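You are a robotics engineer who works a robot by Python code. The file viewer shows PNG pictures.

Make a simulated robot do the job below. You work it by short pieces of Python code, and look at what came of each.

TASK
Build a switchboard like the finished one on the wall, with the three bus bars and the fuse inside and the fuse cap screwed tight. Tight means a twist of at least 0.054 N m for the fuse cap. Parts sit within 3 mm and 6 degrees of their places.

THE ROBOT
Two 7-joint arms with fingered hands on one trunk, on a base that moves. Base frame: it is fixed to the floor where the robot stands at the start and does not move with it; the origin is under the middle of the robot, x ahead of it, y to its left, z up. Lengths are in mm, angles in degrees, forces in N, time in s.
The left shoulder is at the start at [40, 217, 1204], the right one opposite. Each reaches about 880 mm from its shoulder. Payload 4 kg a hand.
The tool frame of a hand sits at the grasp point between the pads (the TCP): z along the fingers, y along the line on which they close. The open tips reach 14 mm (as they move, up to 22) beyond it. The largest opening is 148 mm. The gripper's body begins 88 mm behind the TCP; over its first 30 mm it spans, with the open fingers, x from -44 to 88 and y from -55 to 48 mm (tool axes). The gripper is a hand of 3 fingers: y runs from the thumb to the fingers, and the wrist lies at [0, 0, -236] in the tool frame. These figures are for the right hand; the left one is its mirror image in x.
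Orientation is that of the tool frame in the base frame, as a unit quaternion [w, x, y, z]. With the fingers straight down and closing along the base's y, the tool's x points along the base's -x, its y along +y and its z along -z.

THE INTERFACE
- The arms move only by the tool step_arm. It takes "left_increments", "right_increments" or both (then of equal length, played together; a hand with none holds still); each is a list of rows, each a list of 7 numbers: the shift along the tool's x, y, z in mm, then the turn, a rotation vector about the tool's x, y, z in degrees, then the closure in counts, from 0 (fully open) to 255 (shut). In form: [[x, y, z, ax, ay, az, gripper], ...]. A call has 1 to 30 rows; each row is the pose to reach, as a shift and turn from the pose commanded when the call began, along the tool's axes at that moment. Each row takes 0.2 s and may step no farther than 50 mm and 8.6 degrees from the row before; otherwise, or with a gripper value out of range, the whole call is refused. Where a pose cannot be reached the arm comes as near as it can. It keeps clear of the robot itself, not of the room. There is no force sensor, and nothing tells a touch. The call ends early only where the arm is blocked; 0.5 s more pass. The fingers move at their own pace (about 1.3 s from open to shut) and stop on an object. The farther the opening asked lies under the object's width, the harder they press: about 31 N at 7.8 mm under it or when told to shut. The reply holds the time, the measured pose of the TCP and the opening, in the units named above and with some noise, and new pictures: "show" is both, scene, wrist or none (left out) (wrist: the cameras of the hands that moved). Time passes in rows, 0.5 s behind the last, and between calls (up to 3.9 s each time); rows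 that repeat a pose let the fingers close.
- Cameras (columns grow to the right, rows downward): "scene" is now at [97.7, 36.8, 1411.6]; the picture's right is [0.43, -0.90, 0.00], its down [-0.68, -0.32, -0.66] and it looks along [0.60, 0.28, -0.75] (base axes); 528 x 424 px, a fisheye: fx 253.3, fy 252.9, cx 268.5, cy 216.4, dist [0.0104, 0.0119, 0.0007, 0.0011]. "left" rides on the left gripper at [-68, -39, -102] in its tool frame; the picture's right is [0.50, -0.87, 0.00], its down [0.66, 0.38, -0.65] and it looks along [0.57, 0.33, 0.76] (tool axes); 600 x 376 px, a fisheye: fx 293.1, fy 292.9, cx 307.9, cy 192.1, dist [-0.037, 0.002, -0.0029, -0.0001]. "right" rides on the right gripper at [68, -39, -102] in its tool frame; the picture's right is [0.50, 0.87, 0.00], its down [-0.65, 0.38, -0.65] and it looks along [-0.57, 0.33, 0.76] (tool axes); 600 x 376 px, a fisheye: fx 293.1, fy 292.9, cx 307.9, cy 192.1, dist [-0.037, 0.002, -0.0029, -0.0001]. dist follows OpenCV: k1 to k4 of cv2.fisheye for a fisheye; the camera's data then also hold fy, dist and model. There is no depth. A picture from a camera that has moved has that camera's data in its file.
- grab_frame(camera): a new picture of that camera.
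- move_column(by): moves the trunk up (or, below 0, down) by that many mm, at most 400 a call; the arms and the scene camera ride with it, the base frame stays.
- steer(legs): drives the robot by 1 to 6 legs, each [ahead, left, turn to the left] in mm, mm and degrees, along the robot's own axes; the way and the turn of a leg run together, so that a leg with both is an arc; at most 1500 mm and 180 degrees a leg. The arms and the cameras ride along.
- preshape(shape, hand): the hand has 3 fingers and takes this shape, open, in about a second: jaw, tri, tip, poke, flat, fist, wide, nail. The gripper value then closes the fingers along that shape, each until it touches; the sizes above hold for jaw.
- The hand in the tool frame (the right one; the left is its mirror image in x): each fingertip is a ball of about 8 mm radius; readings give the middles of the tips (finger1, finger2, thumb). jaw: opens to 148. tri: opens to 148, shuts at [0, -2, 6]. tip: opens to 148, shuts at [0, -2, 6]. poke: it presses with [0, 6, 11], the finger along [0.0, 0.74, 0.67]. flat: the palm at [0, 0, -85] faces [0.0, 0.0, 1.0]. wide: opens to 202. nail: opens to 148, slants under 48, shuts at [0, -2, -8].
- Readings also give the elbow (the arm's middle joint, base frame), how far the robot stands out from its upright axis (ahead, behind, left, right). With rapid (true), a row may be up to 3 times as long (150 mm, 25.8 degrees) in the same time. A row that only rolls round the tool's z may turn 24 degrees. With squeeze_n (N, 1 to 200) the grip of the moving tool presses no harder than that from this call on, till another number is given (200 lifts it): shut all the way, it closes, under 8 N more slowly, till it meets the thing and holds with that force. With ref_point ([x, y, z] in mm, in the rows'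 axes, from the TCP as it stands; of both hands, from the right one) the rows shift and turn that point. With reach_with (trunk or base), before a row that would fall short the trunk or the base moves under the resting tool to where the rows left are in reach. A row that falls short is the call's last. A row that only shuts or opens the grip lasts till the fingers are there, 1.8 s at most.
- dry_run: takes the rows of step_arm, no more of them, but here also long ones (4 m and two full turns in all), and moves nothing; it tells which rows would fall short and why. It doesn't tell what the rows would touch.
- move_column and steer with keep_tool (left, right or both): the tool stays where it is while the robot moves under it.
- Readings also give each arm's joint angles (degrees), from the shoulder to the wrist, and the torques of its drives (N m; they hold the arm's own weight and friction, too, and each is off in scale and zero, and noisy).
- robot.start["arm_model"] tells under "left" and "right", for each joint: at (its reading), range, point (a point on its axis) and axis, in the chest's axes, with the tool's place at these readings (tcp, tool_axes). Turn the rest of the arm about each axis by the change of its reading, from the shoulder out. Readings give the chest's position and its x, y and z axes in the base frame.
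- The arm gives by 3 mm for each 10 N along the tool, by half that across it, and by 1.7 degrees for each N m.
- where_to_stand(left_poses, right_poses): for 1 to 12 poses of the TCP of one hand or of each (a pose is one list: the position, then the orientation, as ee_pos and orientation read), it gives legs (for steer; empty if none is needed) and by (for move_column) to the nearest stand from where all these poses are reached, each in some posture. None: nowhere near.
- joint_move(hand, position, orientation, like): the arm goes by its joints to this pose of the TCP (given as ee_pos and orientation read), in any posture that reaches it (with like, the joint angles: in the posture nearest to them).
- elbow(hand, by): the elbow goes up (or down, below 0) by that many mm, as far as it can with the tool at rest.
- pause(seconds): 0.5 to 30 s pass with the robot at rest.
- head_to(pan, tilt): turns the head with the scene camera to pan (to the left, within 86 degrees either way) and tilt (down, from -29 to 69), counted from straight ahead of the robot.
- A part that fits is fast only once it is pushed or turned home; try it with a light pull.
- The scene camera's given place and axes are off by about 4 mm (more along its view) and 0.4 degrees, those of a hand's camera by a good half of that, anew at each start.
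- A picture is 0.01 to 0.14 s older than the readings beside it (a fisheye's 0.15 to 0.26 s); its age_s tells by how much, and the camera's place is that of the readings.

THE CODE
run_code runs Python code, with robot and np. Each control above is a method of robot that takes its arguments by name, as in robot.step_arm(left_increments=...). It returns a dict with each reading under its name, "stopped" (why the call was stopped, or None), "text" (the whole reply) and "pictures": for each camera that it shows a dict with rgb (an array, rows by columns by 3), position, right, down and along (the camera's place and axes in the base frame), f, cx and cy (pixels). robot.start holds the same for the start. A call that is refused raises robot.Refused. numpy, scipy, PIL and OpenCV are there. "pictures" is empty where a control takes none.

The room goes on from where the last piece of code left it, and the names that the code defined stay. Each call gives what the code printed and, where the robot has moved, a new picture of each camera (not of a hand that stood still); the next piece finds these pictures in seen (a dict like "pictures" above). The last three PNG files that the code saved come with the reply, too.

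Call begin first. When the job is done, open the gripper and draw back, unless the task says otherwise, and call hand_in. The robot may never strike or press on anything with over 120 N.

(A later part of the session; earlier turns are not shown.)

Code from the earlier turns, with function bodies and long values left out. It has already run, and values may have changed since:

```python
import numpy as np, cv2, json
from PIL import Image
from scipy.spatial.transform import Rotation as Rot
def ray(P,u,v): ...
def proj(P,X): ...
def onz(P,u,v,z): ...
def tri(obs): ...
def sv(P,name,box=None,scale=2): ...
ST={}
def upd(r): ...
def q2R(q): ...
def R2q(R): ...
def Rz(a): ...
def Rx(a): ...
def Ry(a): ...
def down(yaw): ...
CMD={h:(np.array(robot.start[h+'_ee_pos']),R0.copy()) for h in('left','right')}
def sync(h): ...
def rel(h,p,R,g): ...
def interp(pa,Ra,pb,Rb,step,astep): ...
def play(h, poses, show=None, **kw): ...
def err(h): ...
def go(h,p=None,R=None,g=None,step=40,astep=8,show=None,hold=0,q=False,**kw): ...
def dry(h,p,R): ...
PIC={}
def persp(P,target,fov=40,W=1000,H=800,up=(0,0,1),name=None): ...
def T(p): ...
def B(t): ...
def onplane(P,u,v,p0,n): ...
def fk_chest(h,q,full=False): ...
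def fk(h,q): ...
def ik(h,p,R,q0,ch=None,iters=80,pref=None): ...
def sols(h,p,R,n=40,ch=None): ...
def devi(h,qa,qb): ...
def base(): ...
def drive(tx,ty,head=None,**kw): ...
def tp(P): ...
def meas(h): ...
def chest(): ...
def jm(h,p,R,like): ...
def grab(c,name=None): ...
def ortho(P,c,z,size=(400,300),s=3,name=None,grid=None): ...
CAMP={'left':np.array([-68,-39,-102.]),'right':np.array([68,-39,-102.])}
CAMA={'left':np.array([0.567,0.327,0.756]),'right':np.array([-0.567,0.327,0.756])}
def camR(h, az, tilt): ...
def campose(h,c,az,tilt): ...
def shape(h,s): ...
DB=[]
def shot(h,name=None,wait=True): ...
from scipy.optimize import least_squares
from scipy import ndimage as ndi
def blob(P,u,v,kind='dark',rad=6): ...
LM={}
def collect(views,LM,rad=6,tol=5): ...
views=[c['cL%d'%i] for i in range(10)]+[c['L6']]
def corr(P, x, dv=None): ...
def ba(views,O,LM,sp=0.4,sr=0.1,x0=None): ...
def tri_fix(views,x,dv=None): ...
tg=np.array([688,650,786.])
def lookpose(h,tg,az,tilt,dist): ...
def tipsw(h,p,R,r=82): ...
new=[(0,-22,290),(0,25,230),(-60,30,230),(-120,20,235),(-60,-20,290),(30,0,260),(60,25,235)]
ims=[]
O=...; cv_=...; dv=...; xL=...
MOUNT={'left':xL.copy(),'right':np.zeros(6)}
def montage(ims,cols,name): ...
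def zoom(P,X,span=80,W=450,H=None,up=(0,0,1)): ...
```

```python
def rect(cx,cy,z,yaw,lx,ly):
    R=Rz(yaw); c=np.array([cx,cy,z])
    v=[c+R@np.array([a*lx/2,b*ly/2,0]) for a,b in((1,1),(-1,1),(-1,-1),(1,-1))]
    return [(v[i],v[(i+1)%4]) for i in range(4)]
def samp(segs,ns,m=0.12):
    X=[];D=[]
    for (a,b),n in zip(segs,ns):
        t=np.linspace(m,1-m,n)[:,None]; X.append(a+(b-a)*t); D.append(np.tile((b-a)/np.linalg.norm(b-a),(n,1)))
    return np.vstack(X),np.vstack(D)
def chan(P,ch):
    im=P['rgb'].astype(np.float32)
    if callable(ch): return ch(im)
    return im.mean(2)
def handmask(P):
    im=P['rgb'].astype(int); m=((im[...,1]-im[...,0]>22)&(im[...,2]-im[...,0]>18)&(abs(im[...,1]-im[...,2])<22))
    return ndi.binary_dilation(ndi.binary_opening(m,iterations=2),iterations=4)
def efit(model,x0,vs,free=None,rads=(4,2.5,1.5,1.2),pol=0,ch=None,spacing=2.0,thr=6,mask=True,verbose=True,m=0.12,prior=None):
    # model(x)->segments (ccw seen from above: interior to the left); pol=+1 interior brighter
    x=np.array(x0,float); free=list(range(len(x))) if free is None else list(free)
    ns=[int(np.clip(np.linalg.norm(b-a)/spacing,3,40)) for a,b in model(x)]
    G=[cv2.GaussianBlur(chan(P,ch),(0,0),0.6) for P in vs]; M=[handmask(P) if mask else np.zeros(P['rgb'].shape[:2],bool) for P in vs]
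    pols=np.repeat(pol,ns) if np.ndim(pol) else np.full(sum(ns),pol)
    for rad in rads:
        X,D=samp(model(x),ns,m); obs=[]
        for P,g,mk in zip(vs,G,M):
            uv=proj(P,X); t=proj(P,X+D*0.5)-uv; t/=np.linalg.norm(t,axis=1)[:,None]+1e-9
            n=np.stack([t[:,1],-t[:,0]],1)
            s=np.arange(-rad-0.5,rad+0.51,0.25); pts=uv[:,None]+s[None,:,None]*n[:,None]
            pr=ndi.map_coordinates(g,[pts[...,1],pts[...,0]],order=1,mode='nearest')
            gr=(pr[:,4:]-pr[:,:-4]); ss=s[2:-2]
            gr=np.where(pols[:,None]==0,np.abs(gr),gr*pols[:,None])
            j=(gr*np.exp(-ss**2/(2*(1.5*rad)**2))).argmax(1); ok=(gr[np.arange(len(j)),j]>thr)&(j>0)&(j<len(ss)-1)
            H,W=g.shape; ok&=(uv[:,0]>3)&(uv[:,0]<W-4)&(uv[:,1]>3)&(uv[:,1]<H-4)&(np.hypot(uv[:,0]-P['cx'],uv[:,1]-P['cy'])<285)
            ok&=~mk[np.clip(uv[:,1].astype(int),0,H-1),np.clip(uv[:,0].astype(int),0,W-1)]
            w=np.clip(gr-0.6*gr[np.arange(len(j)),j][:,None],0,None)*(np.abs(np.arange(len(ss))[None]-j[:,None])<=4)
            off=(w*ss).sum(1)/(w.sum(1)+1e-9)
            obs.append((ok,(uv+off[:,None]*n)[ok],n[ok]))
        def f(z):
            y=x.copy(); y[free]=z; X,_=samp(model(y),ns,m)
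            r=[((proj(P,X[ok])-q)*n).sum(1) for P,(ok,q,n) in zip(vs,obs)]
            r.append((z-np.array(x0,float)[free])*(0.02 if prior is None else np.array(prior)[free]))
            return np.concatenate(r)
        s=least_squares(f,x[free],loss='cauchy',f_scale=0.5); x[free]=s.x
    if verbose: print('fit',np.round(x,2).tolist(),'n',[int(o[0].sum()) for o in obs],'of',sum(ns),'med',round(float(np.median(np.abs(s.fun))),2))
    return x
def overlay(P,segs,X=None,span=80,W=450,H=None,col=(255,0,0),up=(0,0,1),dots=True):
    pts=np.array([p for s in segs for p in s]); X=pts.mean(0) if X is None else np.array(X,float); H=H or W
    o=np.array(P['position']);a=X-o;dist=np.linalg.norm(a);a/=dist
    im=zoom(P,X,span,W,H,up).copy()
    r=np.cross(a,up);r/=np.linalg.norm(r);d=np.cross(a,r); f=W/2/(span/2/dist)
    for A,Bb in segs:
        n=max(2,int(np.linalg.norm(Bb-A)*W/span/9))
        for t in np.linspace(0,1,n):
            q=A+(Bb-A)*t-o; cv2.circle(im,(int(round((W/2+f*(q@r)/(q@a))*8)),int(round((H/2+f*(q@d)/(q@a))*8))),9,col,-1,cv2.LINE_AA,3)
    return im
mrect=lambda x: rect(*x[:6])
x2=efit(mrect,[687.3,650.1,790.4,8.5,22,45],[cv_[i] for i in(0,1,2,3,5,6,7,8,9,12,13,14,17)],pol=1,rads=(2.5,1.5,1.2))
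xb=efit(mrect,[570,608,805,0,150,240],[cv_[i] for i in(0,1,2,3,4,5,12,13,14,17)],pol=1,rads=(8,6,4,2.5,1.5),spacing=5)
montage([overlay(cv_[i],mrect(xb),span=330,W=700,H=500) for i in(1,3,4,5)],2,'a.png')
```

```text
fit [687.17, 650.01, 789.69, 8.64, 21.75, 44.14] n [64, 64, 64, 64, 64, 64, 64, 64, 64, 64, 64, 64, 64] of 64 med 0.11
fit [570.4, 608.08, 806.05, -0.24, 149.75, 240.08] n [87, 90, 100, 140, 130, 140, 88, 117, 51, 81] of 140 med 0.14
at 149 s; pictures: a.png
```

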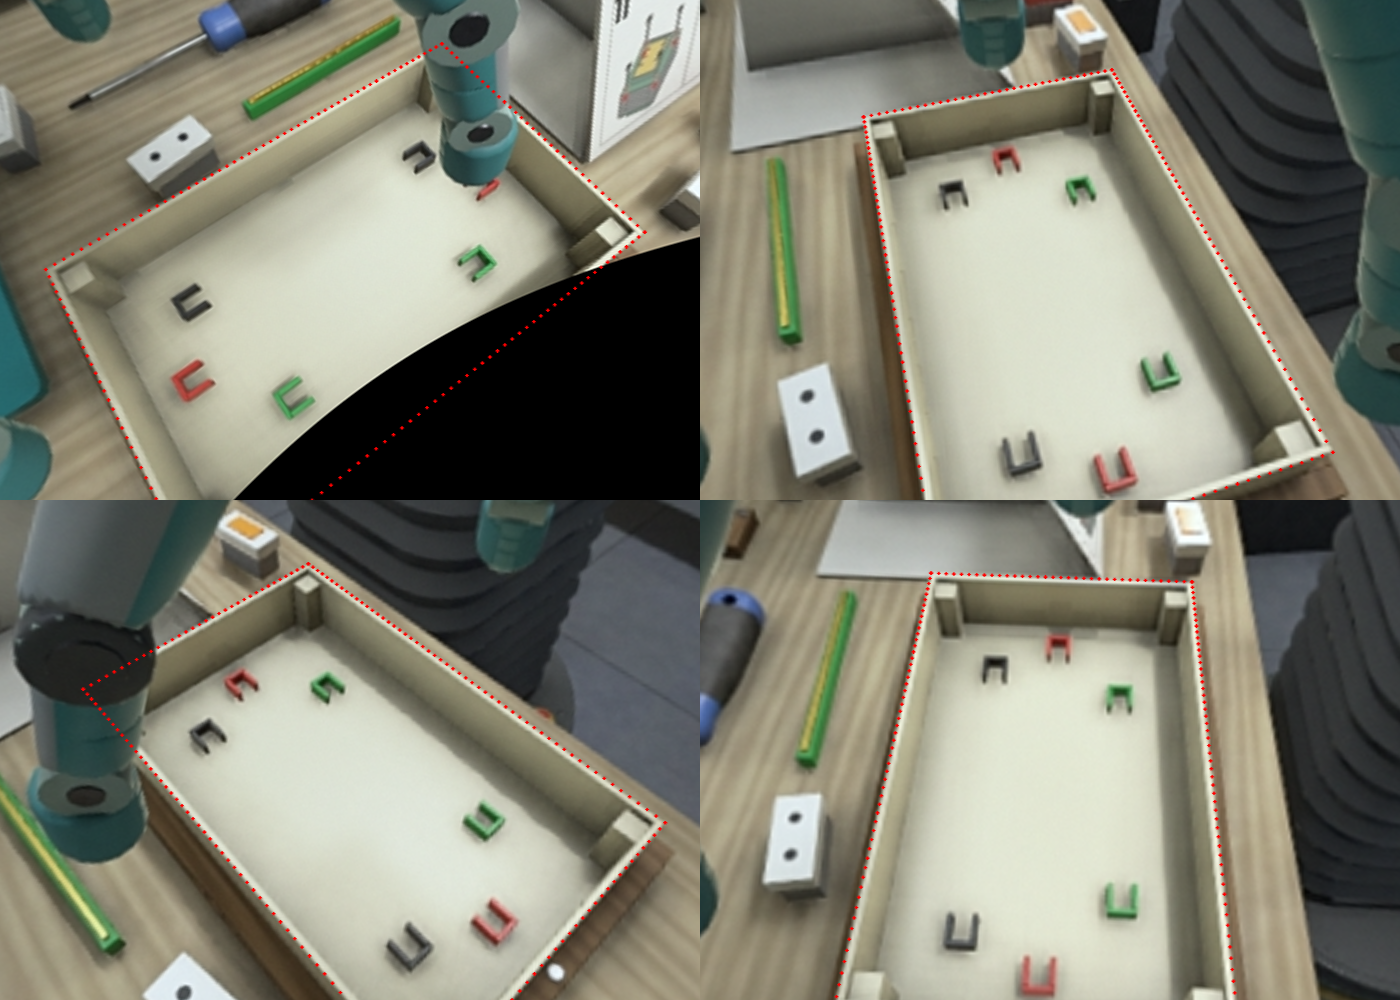

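```python
def sweep(vs,c,zs,size=(40,40),s=2,ch=None,hp=6):
    out=[]
    for z in zs:
        A=[]
        for P in vs:
            g=ortho(P,c,z,size,s).astype(np.float32); g=g.mean(2) if ch is None else ch(g); g=cv2.GaussianBlur(g,(0,0),1)-cv2.GaussianBlur(g,(0,0),hp*s); g=g.ravel(); A.append((g-g.mean())/(g.std()+1e-6))
        A=np.array(A); C=A@A.T/A.shape[1]; out.append((C.sum()-len(vs))/(len(vs)*(len(vs)-1)))
    out=np.array(out); j=out.argmax(); return zs[j],round(float(out[j]),2)
print('table',sweep([cv_[i] for i in(0,1,2,9,12,13,14,16)],(728,660),np.arange(754,772,0.5),size=(60,30)))
print('table',sweep([cv_[i] for i in(0,1,2,9,12,13,14)],(795,660),np.arange(754,772,0.5),size=(60,30)))
for n,cc in {'blackL':(605,678),'redL':(570,697),'greenL':(535,660),'blackR':(605,538),'greenR':(535,555)}.items():
    print(n,sweep([cv_[i] for i in((0,1,2,3,4,5,6,7,8) if 'L' in n else (1,2,3,4,5))],cc,np.arange(760,785,0.5),size=(30,30)))
im=np.median([ortho(cv_[i],(570,608),773,(260,170),5) for i in(1,2,3,4,5)],0).astype(np.uint8)
Image.fromarray(im).save('a.png')
```

```text
table (np.float64(764.5), 0.21)
table (np.float64(762.5), 0.54)
blackL (np.float64(771.5), 0.92)
redL (np.float64(770.5), 0.86)
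greenL (np.float64(771.5), 0.74)
blackR (np.float64(771.5), 0.91)
greenR (np.float64(773.0), 0.88)
at 149 s; pictures: a.png
```

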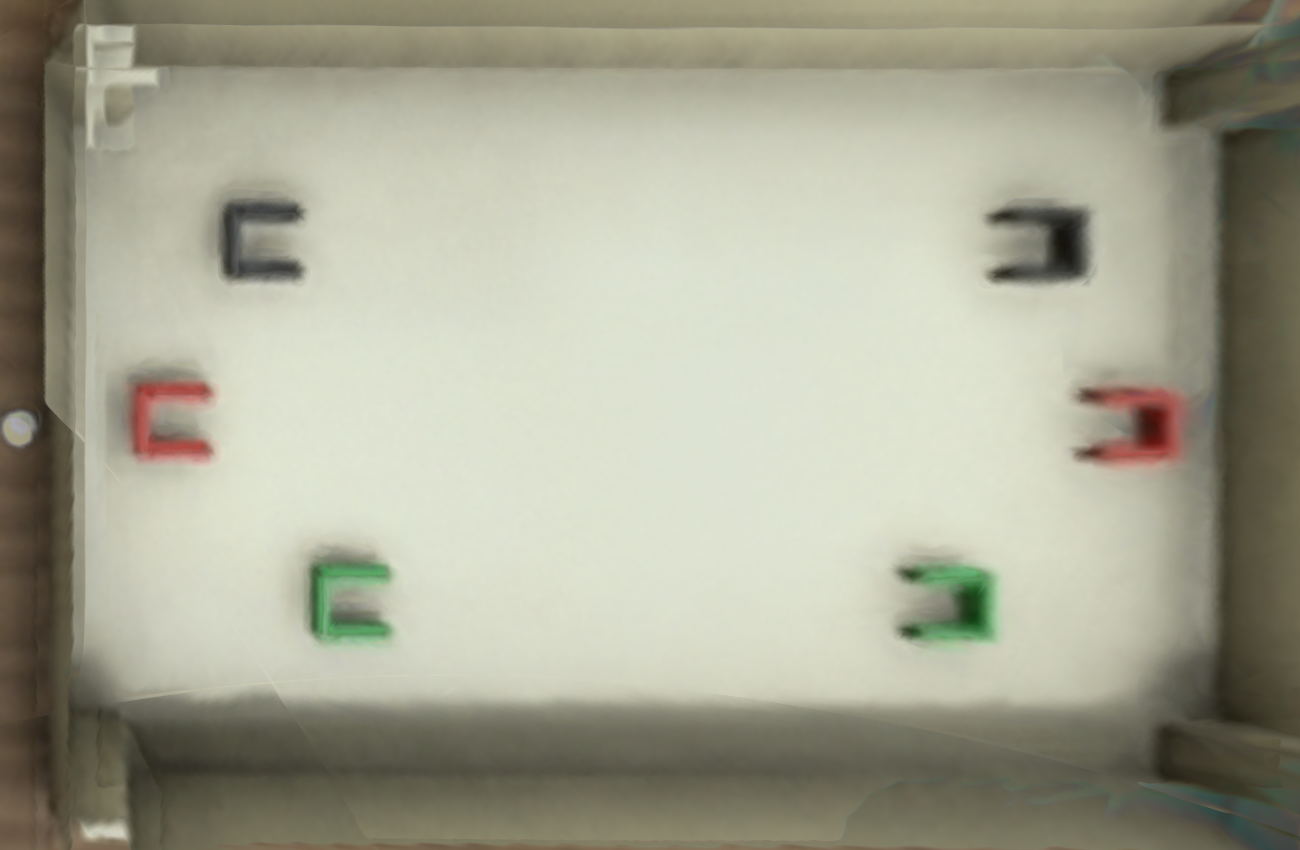

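```python
def cuboid(c,R,d):
    c=np.array(c,float); h=np.array(d)/2; E=[]
    for ax in range(3):
        a1,a2=(ax+1)%3,(ax+2)%3
        for s1 in(1,-1):
            for s2 in(1,-1):
                m=c+R[:,a1]*s1*h[a1]+R[:,a2]*s2*h[a2]
                E.append((m-R[:,ax]*h[ax],m+R[:,ax]*h[ax],R[:,a1]*s1,R[:,a2]*s2))
    return E
def silsel(E,P):
    out=[]
    for k,(a,b,n1,n2) in enumerate(E):
        v=P['position']-(a+b)/2; f1,f2=v@n1>0,v@n2>0
        if f1!=f2:
            nf,nb=(n1,n2) if f1 else (n2,n1)
            out.append((k,np.cross(nf,b-a)@nb<0))
    return out
def sfit(model,x0,vs,ch,free=None,rads=(4,2.5,1.5,1.2),spacing=2.0,thr=6,mask=True,verbose=True,m=0.08,prior=None,keep=None):
    x=np.array(x0,float); free=list(range(len(x))) if free is None else list(free)
    G=[cv2.GaussianBlur(chan(P,ch),(0,0),0.6) for P in vs]; M=[handmask(P) if mask else np.zeros(P['rgb'].shape[:2],bool) for P in vs]
    for rad in rads:
        E=model(x); sel=[silsel(E,P) for P in vs]
        if keep: sel=[[s for s in sl if keep(E[s[0]])] for sl in sel]
        sg=lambda E,sl:[(E[k][0],E[k][1]) if f else (E[k][1],E[k][0]) for k,f in sl]
        NS=[[int(np.clip(np.linalg.norm(b-a)/spacing,4,40)) for a,b in sg(E,sl)] for sl in sel]; obs=[]
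        for P,g,mk,sl,ns in zip(vs,G,M,sel,NS):
            X,D=samp(sg(E,sl),ns,m)
            uv=proj(P,X); t=proj(P,X+D*0.5)-uv; t/=np.linalg.norm(t,axis=1)[:,None]+1e-9
            n=np.stack([t[:,1],-t[:,0]],1)
            s=np.arange(-rad-0.5,rad+0.51,0.25); pts=uv[:,None]+s[None,:,None]*n[:,None]
            pr=ndi.map_coordinates(g,[pts[...,1],pts[...,0]],order=1,mode='nearest')
            gr=(pr[:,4:]-pr[:,:-4]); ss=s[2:-2]
            j=(gr*np.exp(-ss**2/(2*(1.5*rad)**2))).argmax(1); ok=(gr[np.arange(len(j)),j]>thr)&(j>0)&(j<len(ss)-1)
            H,W=g.shape; ok&=(uv[:,0]>3)&(uv[:,0]<W-4)&(uv[:,1]>3)&(uv[:,1]<H-4)&(np.hypot(uv[:,0]-P['cx'],uv[:,1]-P['cy'])<285)
            ok&=~mk[np.clip(uv[:,1].astype(int),0,H-1),np.clip(uv[:,0].astype(int),0,W-1)]
            w=np.clip(gr-0.6*gr[np.arange(len(j)),j][:,None],0,None)*(np.abs(np.arange(len(ss))[None]-j[:,None])<=4)
            off=(w*ss).sum(1)/(w.sum(1)+1e-9); obs.append((ok,(uv+off[:,None]*n)[ok],n[ok]))
        def f(z):
            y=x.copy(); y[free]=z; E=model(y)
            r=[((proj(P,samp(sg(E,sl),ns,m)[0][ok])-q)*n).sum(1) for P,sl,ns,(ok,q,n) in zip(vs,sel,NS,obs)]
            r.append((z-np.array(x0,float)[free])*(0.02 if prior is None else np.array(prior)[free]))
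            return np.concatenate(r)
        s=least_squares(f,x[free],loss='cauchy',f_scale=0.5); x[free]=s.x
    if verbose: print('sfit',np.round(x,2).tolist(),'n',[(int(o[0].sum()),len(o[0])) for o in obs],'med',round(float(np.median(np.abs(s.fun))),2))
    return x
def silsegs(E,P): return [(E[k][0],E[k][1]) for k,f in silsel(E,P)]
mbar=lambda x: cuboid([x[0],x[1],x[2]+x[6]/2],Rz(x[3]),x[4:7])
green=lambda im: im[...,1]-im[...,0]*0.9
xg=sfit(mbar,[696,535,763.5,0,8,130,10],[cv_[i] for i in(0,1,2,3,5,6,8,13,14,16,17)],green,rads=(8,6,4,2.5,1.5))
montage([overlay(cv_[i],silsegs(mbar(xg),cv_[i]),span=150,W=700,H=500) for i in(1,3,16,17)],2,'a.png')
def cpose(h,P):
    # tool pose from the (uncorrected) camera place
    Rc=np.stack([P['right'],P['down'],P['along']],1); U,_,Vt=np.linalg.svd(Rc); Rc=U@Vt
    R=Rc@RCT[h].T; return np.array(P['position'])-R@PCT[h],R
Ls=[P for P in DB if P['hand']=='left']
M_=np.mean([P['tool'][1].T@np.stack([P['right'],P['down'],P['along']],1) for P in Ls],0); U,_,Vt=np.linalg.svd(M_)
RCT={'left':U@Vt}; PCT={'left':np.mean([P['tool'][1].T@(P['position']-P['tool'][0]) for P in Ls],0)}
print(RCT['left'].round(4).tolist(),PCT, np.std([P['tool'][1].T@(P['position']-P['tool'][0]) for P in Ls],0))
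```

```text
sfit [701.15, 532.36, 763.18, 2.02, 1.75, 126.63, 11.16] n [(98, 98), (98, 98), (98, 98), (94, 98), (96, 98), (98, 98), (98, 98), (91, 98), (92, 98), (79, 98), (98, 98)] med 0.18
[[0.5001, 0.6552, 0.5662], [-0.866, 0.3787, 0.3265], [-0.0005, -0.6536, 0.7568]] {'left': array([ -68.5,  -38.9, -101.5])} [1.  1.1 0.9]
at 149 s; pictures: a.png
```

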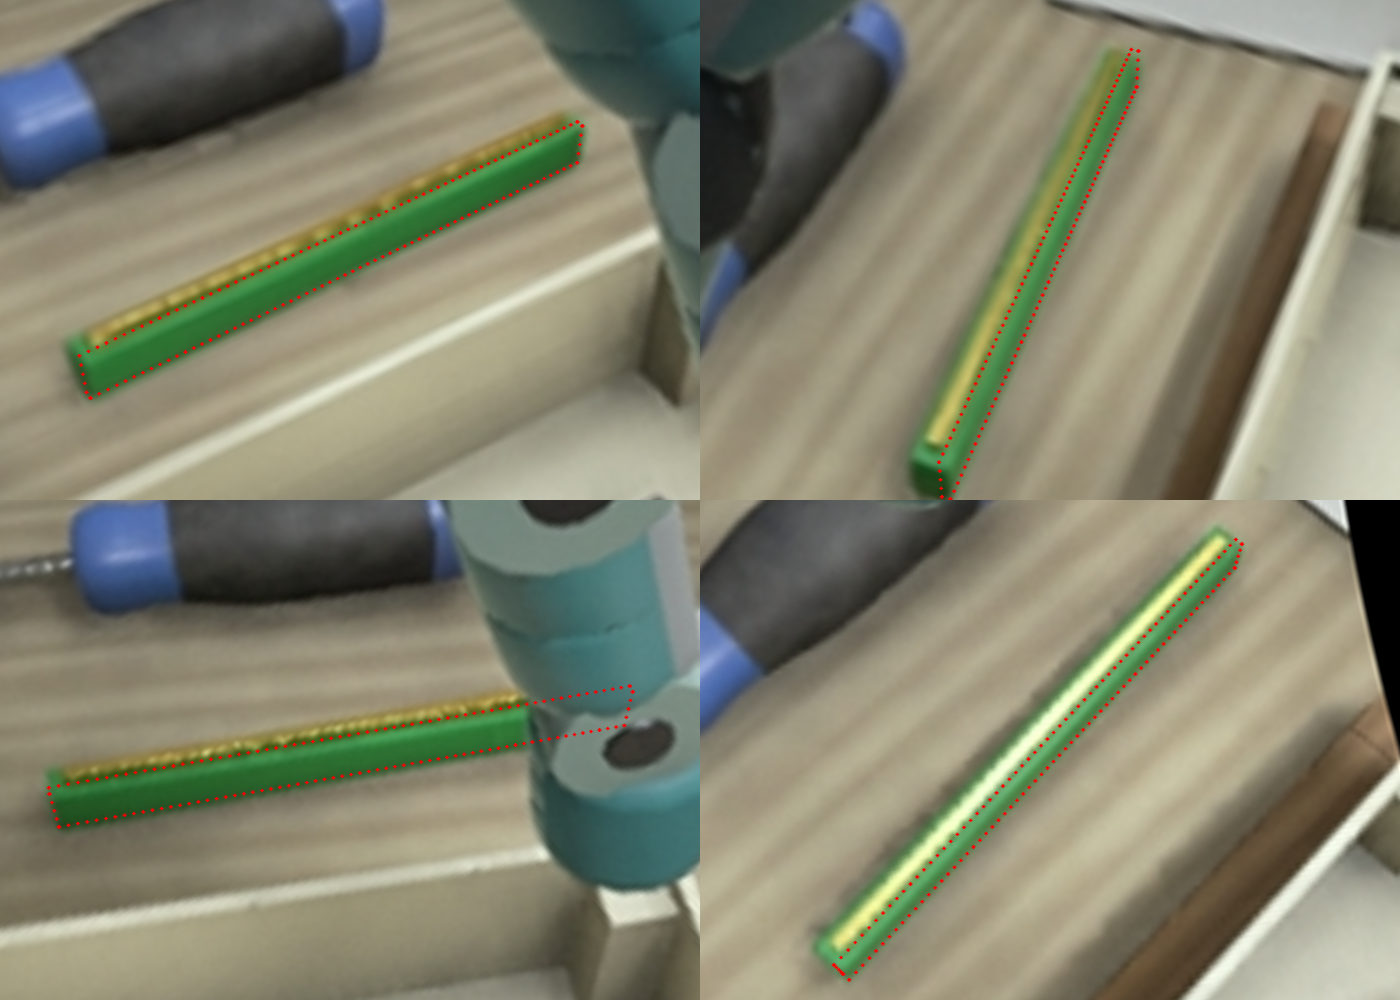

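```python
gb=lambda im: (im[...,1]-im[...,2])/(im.sum(2)+30)*400
xg=sfit(mbar,[704,532.4,763.3,2,8,127,11.5],[cv_[i] for i in(0,1,2,3,5,6,8,13,14,16,17)],gb,rads=(2.5,1.5,1.2))
def cshot(h,name=None,wait=0.5):
    if wait: upd(robot.pause(seconds=wait))
    P0=grab(h); P=corr(P0,MOUNT[h]); P['raw']=P0; P['hand']=h; P['tool']=cpose(h,P0); P['read']=meas(h); P['tips']=np.array(ST[h+'_fingertips']); P['base']=base()
    if name: PIC[name]=P
    DB2.append(P); return P
DB2=[]
def tsync(h):
    CMD[h]=cpose(h,grab(h))
def intool(P):
    p,R=P['tool']; Q=dict(P); Q['position']=R.T@(P['position']-p)
    for k in('right','down','along'): Q[k]=R.T@P[k]
    return Q
def planeview(P,o,ex,ey,size,s):
    W,H=int(size[0]*s),int(size[1]*s); uu,vv=np.meshgrid(np.arange(W),np.arange(H))
    X=np.array(o,float)+(uu/s)[...,None]*np.array(ex)+(vv/s)[...,None]*np.array(ey)
    m=proj(P,X).astype(np.float32); return cv2.remap(P['rgb'],m[...,0],m[...,1],cv2.INTER_CUBIC)
tsync('left')
go('left',[560,640,1000],down(-240))
ims=[]
for s,g in (('jaw',0),('jaw',130),('jaw',200),('jaw',245),('nail',200),('nail',245)):
    if ST['left_shape']!=s: shape('left',s)
    go('left',g=g,q=True,hold=1); P=cshot('left'); Q=intool(P); PIC['f%s%d'%(s,g)]=Q
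    im=planeview(Q,[-5,-110,-90],[0,1,0],[0,0,1],(120,115),4).copy()
    for y in range(-100,10,20):
        for z in range(-80,25,20): cv2.circle(im,((y+110)*4,(z+90)*4),2,(255,0,255),-1)
    t=P['tips'][2]; cv2.circle(im,(int((t[1]+110)*4),int((t[2]+90)*4)),32,(255,255,0),1)
    ims.append(im)
montage(ims,3,'a.png')
```

```text
sfit [704.39, 532.17, 763.07, 1.97, 8.24, 126.8, 9.55] n [(96, 96), (95, 96), (96, 96), (96, 96), (96, 96), (96, 96), (90, 96), (94, 96), (96, 96), (78, 96), (96, 96)] med 0.18
left at [ 560.5  640.7 1002.2] err [0.5 0.7 2.2] [0.2 0.3 0.1] w 147.4 j [64.4, 59.2, -66.6, 107.1, 117.0, -116.6, -65.7] t 153.3
at 168 s; pictures: scene, left, a.png
```

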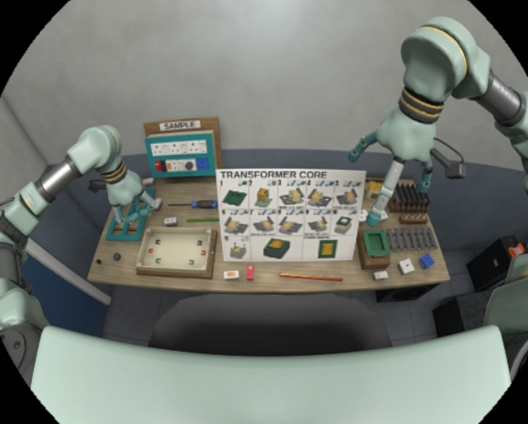

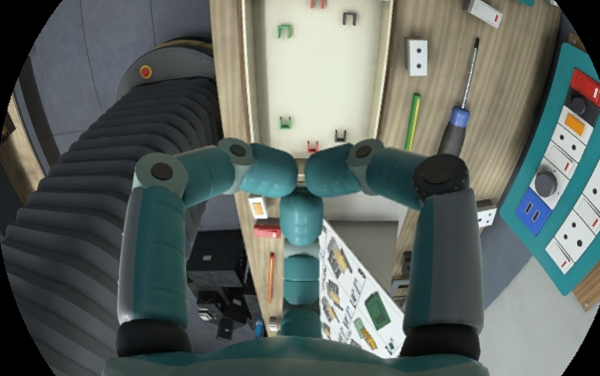

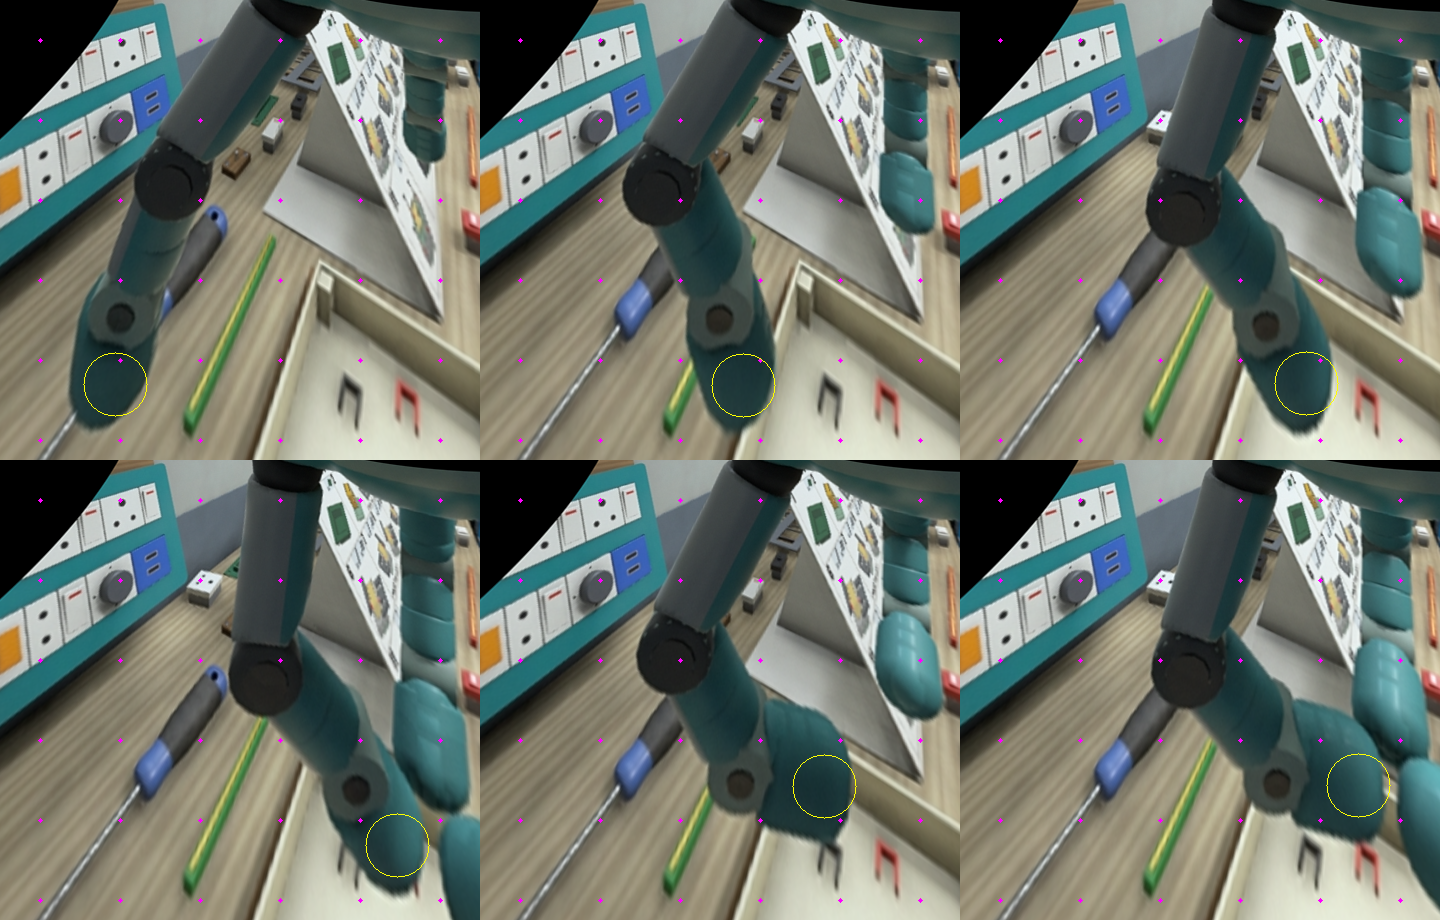

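```python
def now(h): return cpose(h,grab(h))
def perr(h,p,R):
    pm,Rm=now(h); return pm-np.array(p),np.degrees(Rot.from_matrix(Rm@R.T).as_rotvec())
def mv(h,p=None,R=None,g=None,step=40,astep=8,hold=1,q=False,**kw):
    r=go(h,p,R,g,step,astep,hold=hold,q=True,**kw)
    e,a=perr(h,*CMD[h])
    if not q: print(h,'to',CMD[h][0],'err',e,a,'w',ST[h+'_grip_width'],'j',np.round(ST[h+'_joint angles']).astype(int).tolist(),'t',ST['time'])
    if np.linalg.norm(e)>6 or np.linalg.norm(a)>1.2: print('  off course',e,a); tsync(h)
    return r
def fine(h,p,R,n=3,tol=0.35,atol=0.15,q=False,step=20):
    p=np.array(p,float)
    if np.linalg.norm(CMD[h][0]-p)>1e-6 or not np.allclose(CMD[h][1],R): mv(h,p,R,q=True,step=step)
    log=[]
    for i in range(n+1):
        e,a=perr(h,p,R); log.append((e.round(1).tolist(),a.round(1).tolist()))
        if (np.abs(e).max()<tol and np.abs(a).max()<atol) or i==n: break
        tsync(h); go(h,p,R,q=True,hold=1)
    if not q: print('fine',p,log)
    return e,a
shape('left','jaw'); gof=lambda r:int(round((82-r)/0.2902))
Rg=down(-270+1.97)
mv('left',[700,540,900],Rg,g=gof(23))
fine('left',[701,532.2,850],Rg,n=4)
P=cshot('left','g1'); ortho(P,(715,540),773,(200,140),6,'a.png',grid=20)
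for d in(0.5,0.5,0.5,1,-0.5,-0.5,-0.5,-1):
    a=now('left')[0]; mv('left',CMD['left'][0]+[0,d,0],q=True); print(d,(now('left')[0]-a).round(2).tolist())
```

```text
left to [700. 540. 900.] err [-0.1  0.8  1.1] [-0.1  0.2  0.4] w 30.5 j [61, 28, -62, 65, 97, -110, -111] t 171.5
fine [701.  532.2 850. ] [([-0.5, 0.1, 2.1], [0.0, 0.3, 0.5]), ([1.4, -1.4, 0.4], [0.0, -0.1, -0.1]), ([0.3, 2.0, -1.1], [0.1, -0.2, -0.1]), ([-0.3, -0.3, 0.9], [0.1, 0.4, -0.2]), ([-0.1, -0.1, -0.4], [0.0, 0.0, -0.1])]
0.5 [-0.01, 0.01, -0.0]
0.5 [-0.03, 0.36, 0.76]
0.5 [-0.93, 0.84, -2.27]
1 [1.76, 1.05, 0.14]
-0.5 [-0.15, 0.23, -0.21]
-0.5 [-2.08, -1.86, 1.17]
-0.5 [-0.19, -0.06, -0.19]
-1 [2.14, -1.26, -0.27]
at 180 s; pictures: scene, left, a.png
```

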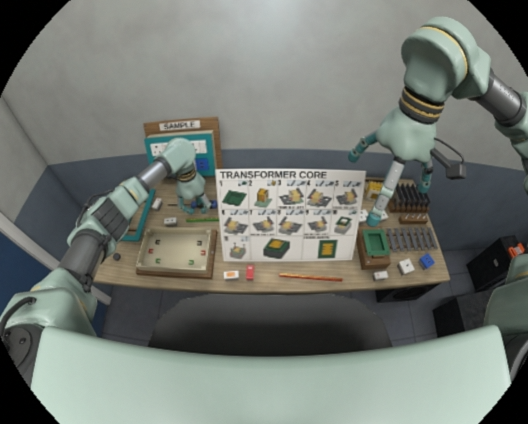

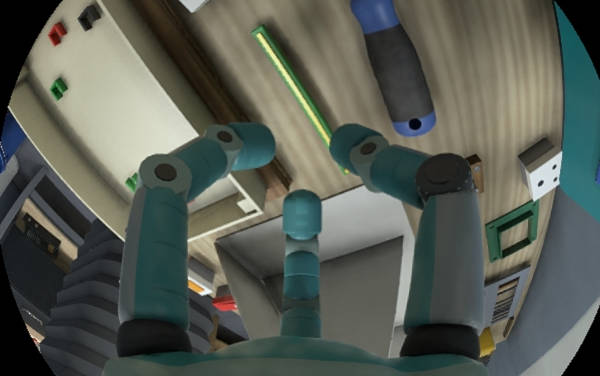

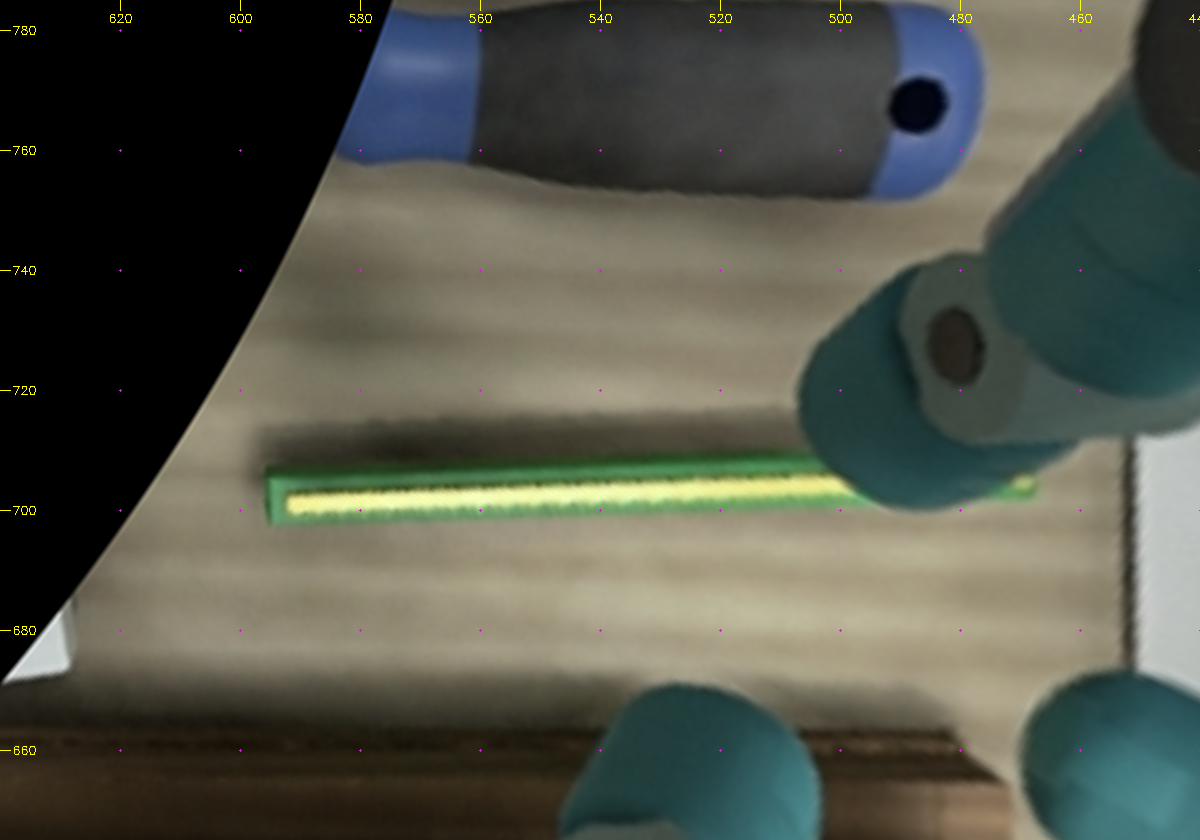

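```python
rows=[]
for d in(0,0.5,0.5,0.5,1,0,-0.5,-0.5,-0.5,-1,0,0):
    mv('left',CMD['left'][0]+[0,d,0],q=True); P=cshot('left')
    x=sfit(mbar,xg,[P],gb,free=[0,1,3],rads=(4,2.5,1.5),verbose=False)
    print(d,'cmd',CMD['left'][0],'cam',P['tool'][0],'read',P['read'][0],'bar',(x-xg)[[0,1,3]].round(2).tolist(),'chest',chest()[0],ST['left_elbow'])
```

```text
0 cmd [701.  532.2 850. ] cam [701.6 531.3 849. ] read [701.6 533.  849.4] bar [-1.22, -0.71, 0.01] chest [ 108.2  301.2 1303.3] [331.9, 705.0, 1132.3]
0.5 cmd [701.  532.7 850. ] cam [701.6 531.3 849. ] read [701.6 533.1 849.3] bar [-1.19, -0.79, 0.02] chest [ 108.2  301.2 1303.3] [331.9, 705.0, 1132.3]
0.5 cmd [701.  533.2 850. ] cam [700.9 533.  848.6] read [701.9 535.  848.8] bar [-1.12, 0.2, 0.21] chest [ 108.2  301.1 1303.3] [330.3, 705.6, 1127.9]
0.5 cmd [701.  533.7 850. ] cam [700.9 533.  848.7] read [701.9 535.  848.8] bar [-1.16, 0.18, 0.17] chest [ 108.2  301.2 1303.3] [330.3, 705.6, 1127.9]
1 cmd [701.  534.7 850. ] cam [700.3 533.3 848.3] read [700.1 534.3 848.2] bar [-1.33, -0.5, -0.0] chest [ 108.2  301.2 1303.3] [328.2, 704.9, 1132.0]
0 cmd [701.  534.7 850. ] cam [700.4 533.3 848.4] read [700.2 534.3 848.3] bar [-1.37, -0.53, -0.03] chest [ 108.2  301.2 1303.3] [328.2, 704.9, 1132.0]
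-0.5 cmd [701.  534.2 850. ] cam [700.8 534.3 849.1] read [700.4 534.2 849.1] bar [-1.76, 0.85, 0.04] chest [ 108.2  301.2 1303.3] [330.4, 704.5, 1131.4]
-0.5 cmd [701.  533.7 850. ] cam [700.4 534.2 849.3] read [699.8 534.  849.4] bar [-1.7, 0.88, 0.05] chest [ 108.2  301.2 1303.3] [330.4, 704.5, 1131.4]
-0.5 cmd [701.  533.2 850. ] cam [700.9 533.7 849.4] read [700.5 534.2 848.9] bar [-1.64, 1.29, 0.0] chest [ 108.2  301.2 1303.3] [328.7, 703.4, 1129.5]
-1 cmd [701.  532.2 850. ] cam [701.1 530.6 849.1] read [700.9 531.6 848.2] bar [-1.46, -0.27, -0.01] chest [ 108.2  301.2 1303.3] [329.0, 699.9, 1129.7]
0 cmd [701.  532.2 850. ] cam [701.  530.5 849. ] read [700.9 531.6 848.1] bar [-1.55, -0.28, -0.0] chest [ 108.2  301.2 1303.3] [329.0, 699.9, 1129.7]
0 cmd [701.  532.2 850. ] cam [701.  530.6 849. ] read [700.9 531.6 848.1] bar [-1.55, -0.21, 0.01] chest [ 108.2  301.2 1303.3] [329.0, 699.9, 1129.7]
at 192 s; pictures: scene
```

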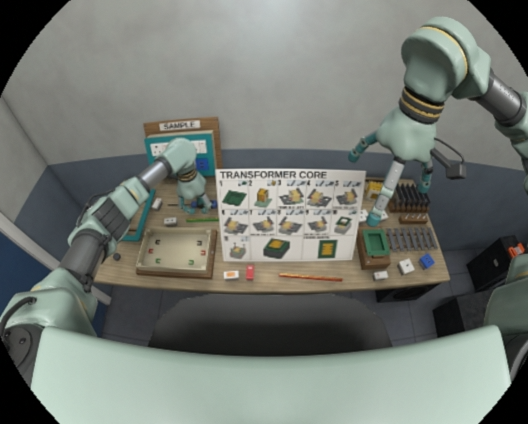

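```python
ZT=763.2
def adopt(h,P,rot=False):
    # take this picture's tool place as the commanded one
    CMD[h]=(P['tool'][0].copy(),P['tool'][1].copy() if rot else CMD[h][1])
tsync('left')
mv('left',[700.2,532.2,805],Rg)
P=cshot('left','g2'); x=sfit(mbar,xg,[P],gb,free=[0,1,3],rads=(4,2.5,1.5)); print(P['tool'][0],perr('left',*CMD['left']))
adopt('left',P); Rg=down(-270+x[3]); pg=np.array([x[0]-3.2,x[1],0])
for z in(790,783,780,778,777,776):
    mv('left',pg+[0,0,z],Rg,step=8); print(ST['left_fingertips'],ST['left_joint torques'])
P=cshot('left','g3'); sv(P,'a.png',box=(150,60,450,300),scale=4)
```

```text
left to [700.2 532.2 805. ] err [ 0.3  1.2 -0.2] [-0.   0.   0.3] w 30.4 j [55, 21, -62, 49, 84, -94, -126] t 192.9
sfit [704.39, 532.17, 763.07, 1.97, 8.24, 126.8, 9.55] n [(0, 96)] med 0.0
[700.2 533.2 804.6] (array([ 0. ,  1. , -0.4]), array([ 0. , -0. ,  0.3]))
left to [701.2 532.2 790. ] err [ 1.2  0.6 -0.6] [0.  0.  0.4] w 30.4 j [55, 19, -62, 45, 83, -91, -129] t 194.2
[[-18.2, 10.7, 6.2], [19.7, 10.8, 6.4], [0.1, -23.2, 6.3]] [17.65, 2.0, 4.5, 3.4, -0.17, 0.28, 0.03]
left to [701.2 532.2 783. ] err [ 1.   0.4 -0.2] [ 0.  -0.   0.5] w 30.4 j [54, 18, -62, 43, 82, -90, -131] t 194.9
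[[-18.2, 10.7, 6.2], [19.7, 10.8, 6.4], [0.1, -23.2, 6.3]] [17.43, 2.27, 4.25, 2.87, -0.23, 0.11, 0.12]
left to [701.2 532.2 780. ] err [ 2.2  0.2 -0.7] [ 0.  -0.   0.4] w 30.4 j [54, 18, -62, 42, 82, -89, -131] t 195.4
[[-18.2, 10.7, 6.2], [19.7, 10.8, 6.4], [0.1, -23.2, 6.3]] [17.45, 2.15, 4.53, 3.12, -0.19, 0.21, 0.02]
left to [701.2 532.2 778. ] err [ 2.2 -0.9  1.4] [0.  0.  0.4] w 30.4 j [54, 17, -62, 41, 82, -88, -132] t 195.9
[[-18.2, 10.7, 6.2], [19.7, 10.8, 6.4], [0.1, -23.2, 6.3]] [17.27, 1.67, 3.93, 2.71, -0.18, 0.19, 0.02]
left to [701.2 532.2 777. ] err [-0.2  0.9  0.4] [0.1 0.  0.3] w 30.4 j [54, 18, -62, 41, 82, -88, -132] t 197.0
[[-18.2, 10.7, 6.2], [19.7, 10.8, 6.4], [0.1, -23.2, 6.3]] [16.97, 2.76, 3.68, 3.25, -0.13, -0.01, 0.13]
left to [701.2 532.2 776. ] err [0.4 0.1 0.8] [0.1 0.  0.4] w 30.4 j [54, 17, -62, 41, 82, -88, -132] t 197.6
[[-18.2, 10.7, 6.2], [19.7, 10.8, 6.4], [0.1, -23.2, 6.3]] [17.48, 1.5, 3.98, 2.62, -0.15, 0.18, 0.05]
at 198 s; pictures: scene, left, a.png
```

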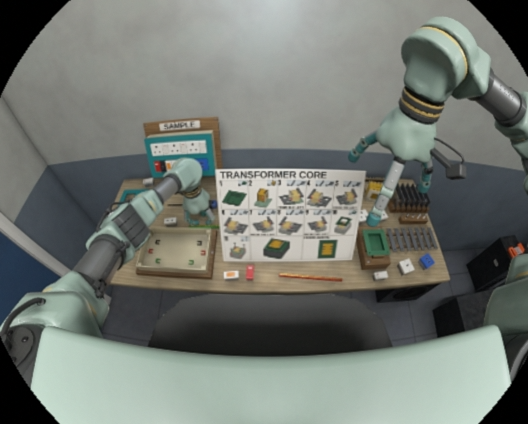

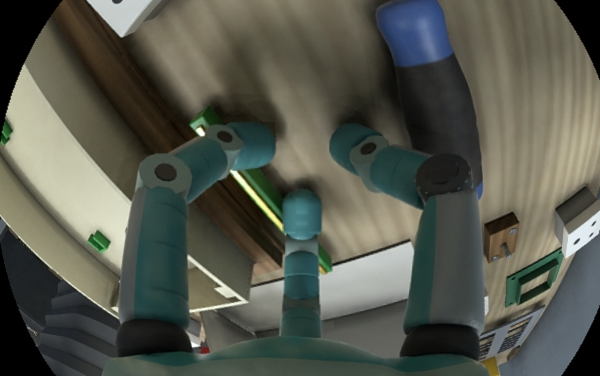

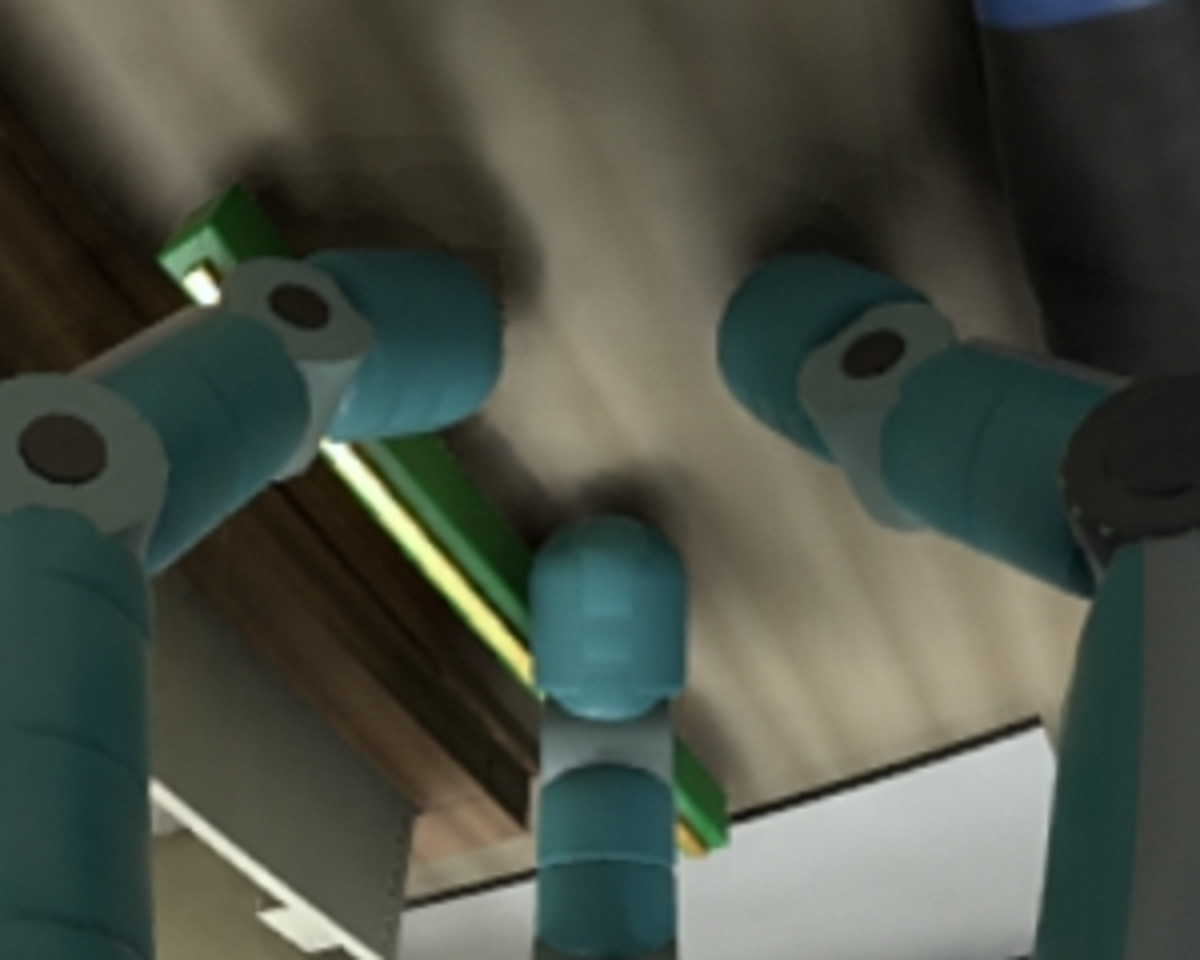

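```python
mv('left',pg+[0,0,850],Rg,step=10)
P=cshot('left','g4')
montage([overlay(PIC[k],silsegs(mbar(xg),PIC[k]),X=[700,532,768],span=200,W=600,H=600) for k in('g1','g2','g3','g4')],2,'a.png')
Image.fromarray((handmask(PIC['g2'])*255).astype(np.uint8)).save('b.png')
```

```text
left to [701.2 532.2 850. ] err [ 0.2 -0.2  0.4] [0.1 0.  0.5] w 30.4 j [57, 24, -61, 58, 89, -103, -118] t 200.8
at 201 s; pictures: scene, left, a.png, b.png
```

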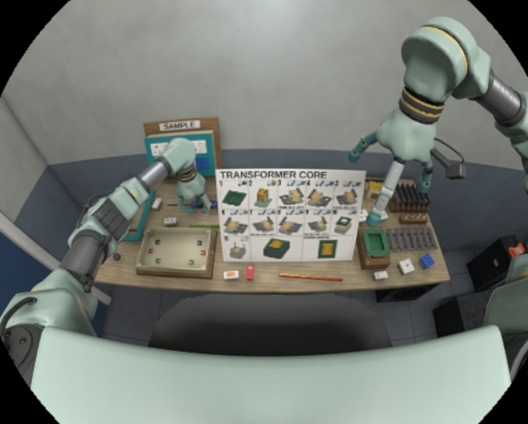

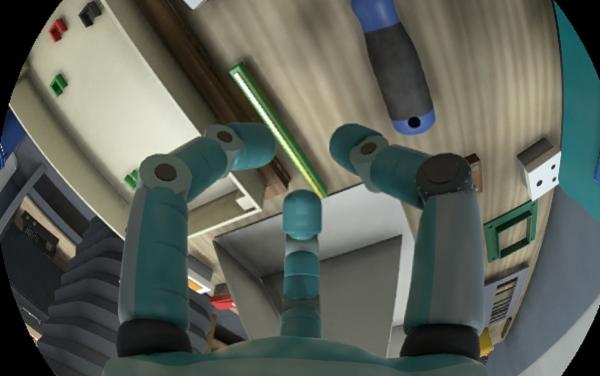

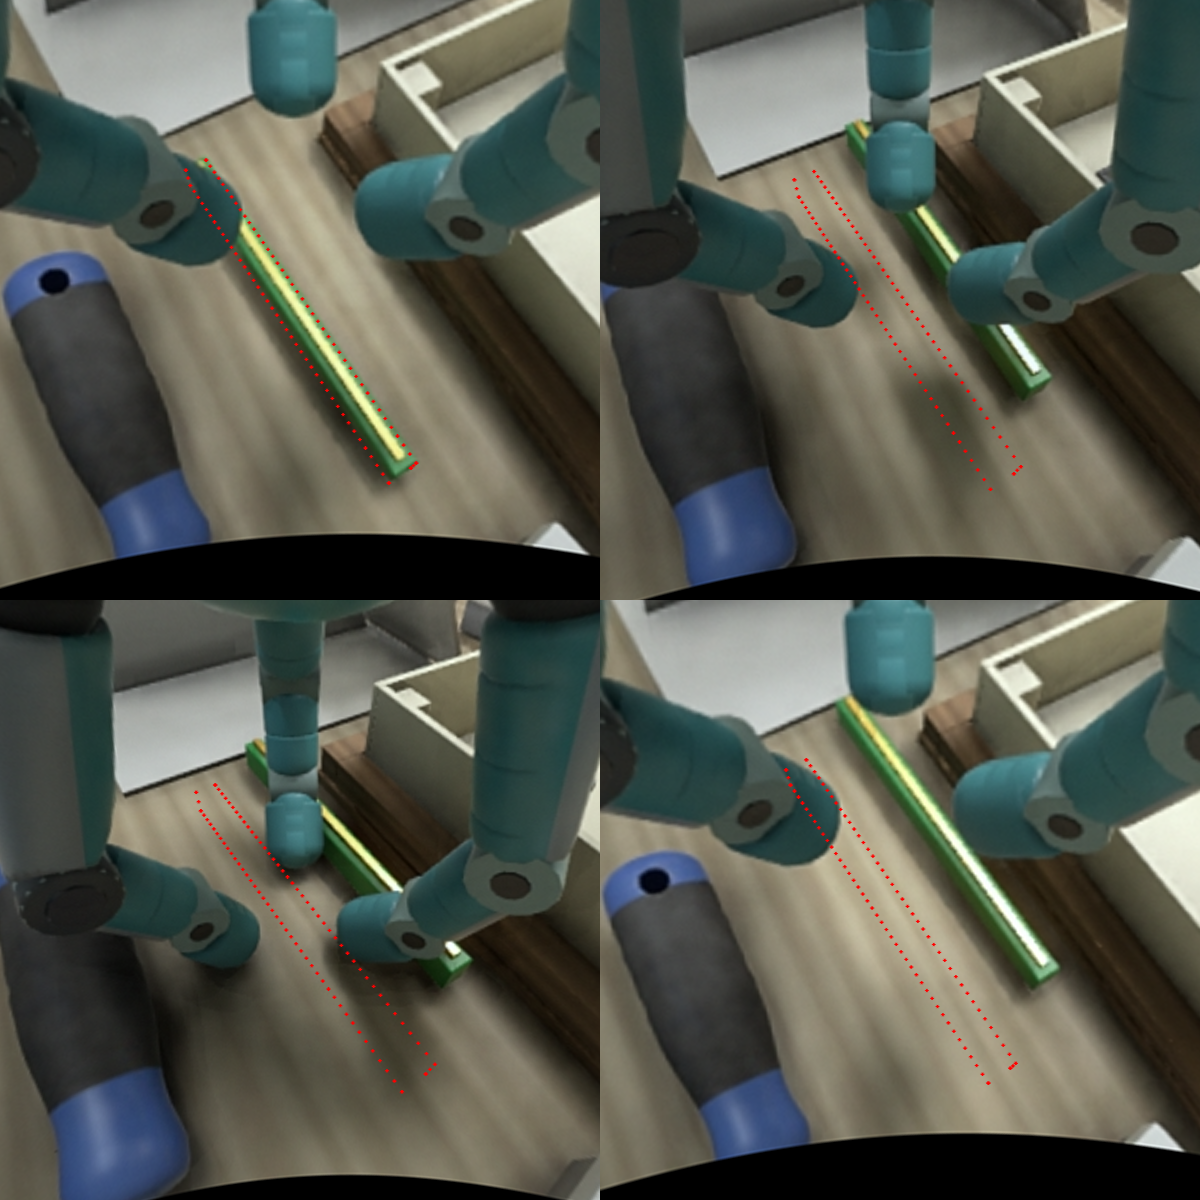

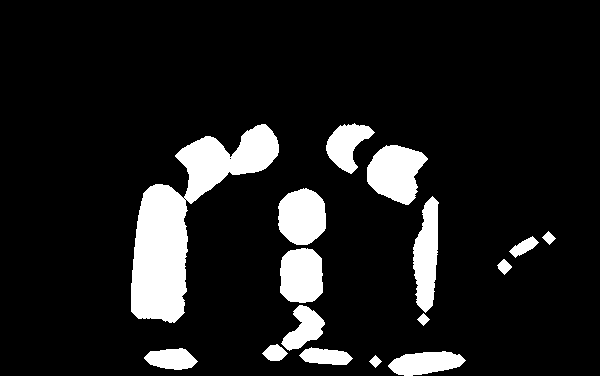

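```python
shape('left','jaw')
mv('left',[690,560,880],down(-270)); A1=cshot('left','g5')
mv('left',[660,560,880],down(-215)); A2=cshot('left','g6')
mv('left',[700,560,880],down(-310)); A3=cshot('left','g7')
xg2=sfit(mbar,[678,517,763.1,0,8.2,126.8,10],[A1,A2,A3,PIC['g4']],gb,rads=(8,6,4,2.5,1.5),free=[0,1,3,4,5,6])
montage([ortho(P,(680,530),773,(200,100),6,grid=10) for P in(A1,A3)],1,'a.png')
print(sweep([A1,A3,PIC['g4']],(655,500),np.arange(765,790,0.5),size=(50,14)))
```

```text
left to [690. 560. 880.] err [-1.1 -0.3  0.4] [-0.3 -0.1  0.2] w 146.5 j [57, 30, -60, 66, 94, -108, -116] t 203.4
left to [660. 560. 880.] err [-1.2  0.3  0.7] [-0.6 -0.2  0.3] w 146.5 j [56, 35, -63, 77, 96, -107, -55] t 205.7
left to [700. 560. 880.] err [-0.3  0.6  0.2] [-0.2  0.1  0.5] w 146.5 j [58, 28, -59, 62, 93, -108, -158] t 209.0
sfit [674.99, 515.06, 763.1, 1.52, 8.57, 127.18, 10.49] n [(98, 98), (98, 98), (90, 98), (93, 98)] med 0.35
(np.float64(773.5), 0.79)
at 209 s; pictures: scene, left, a.png
```

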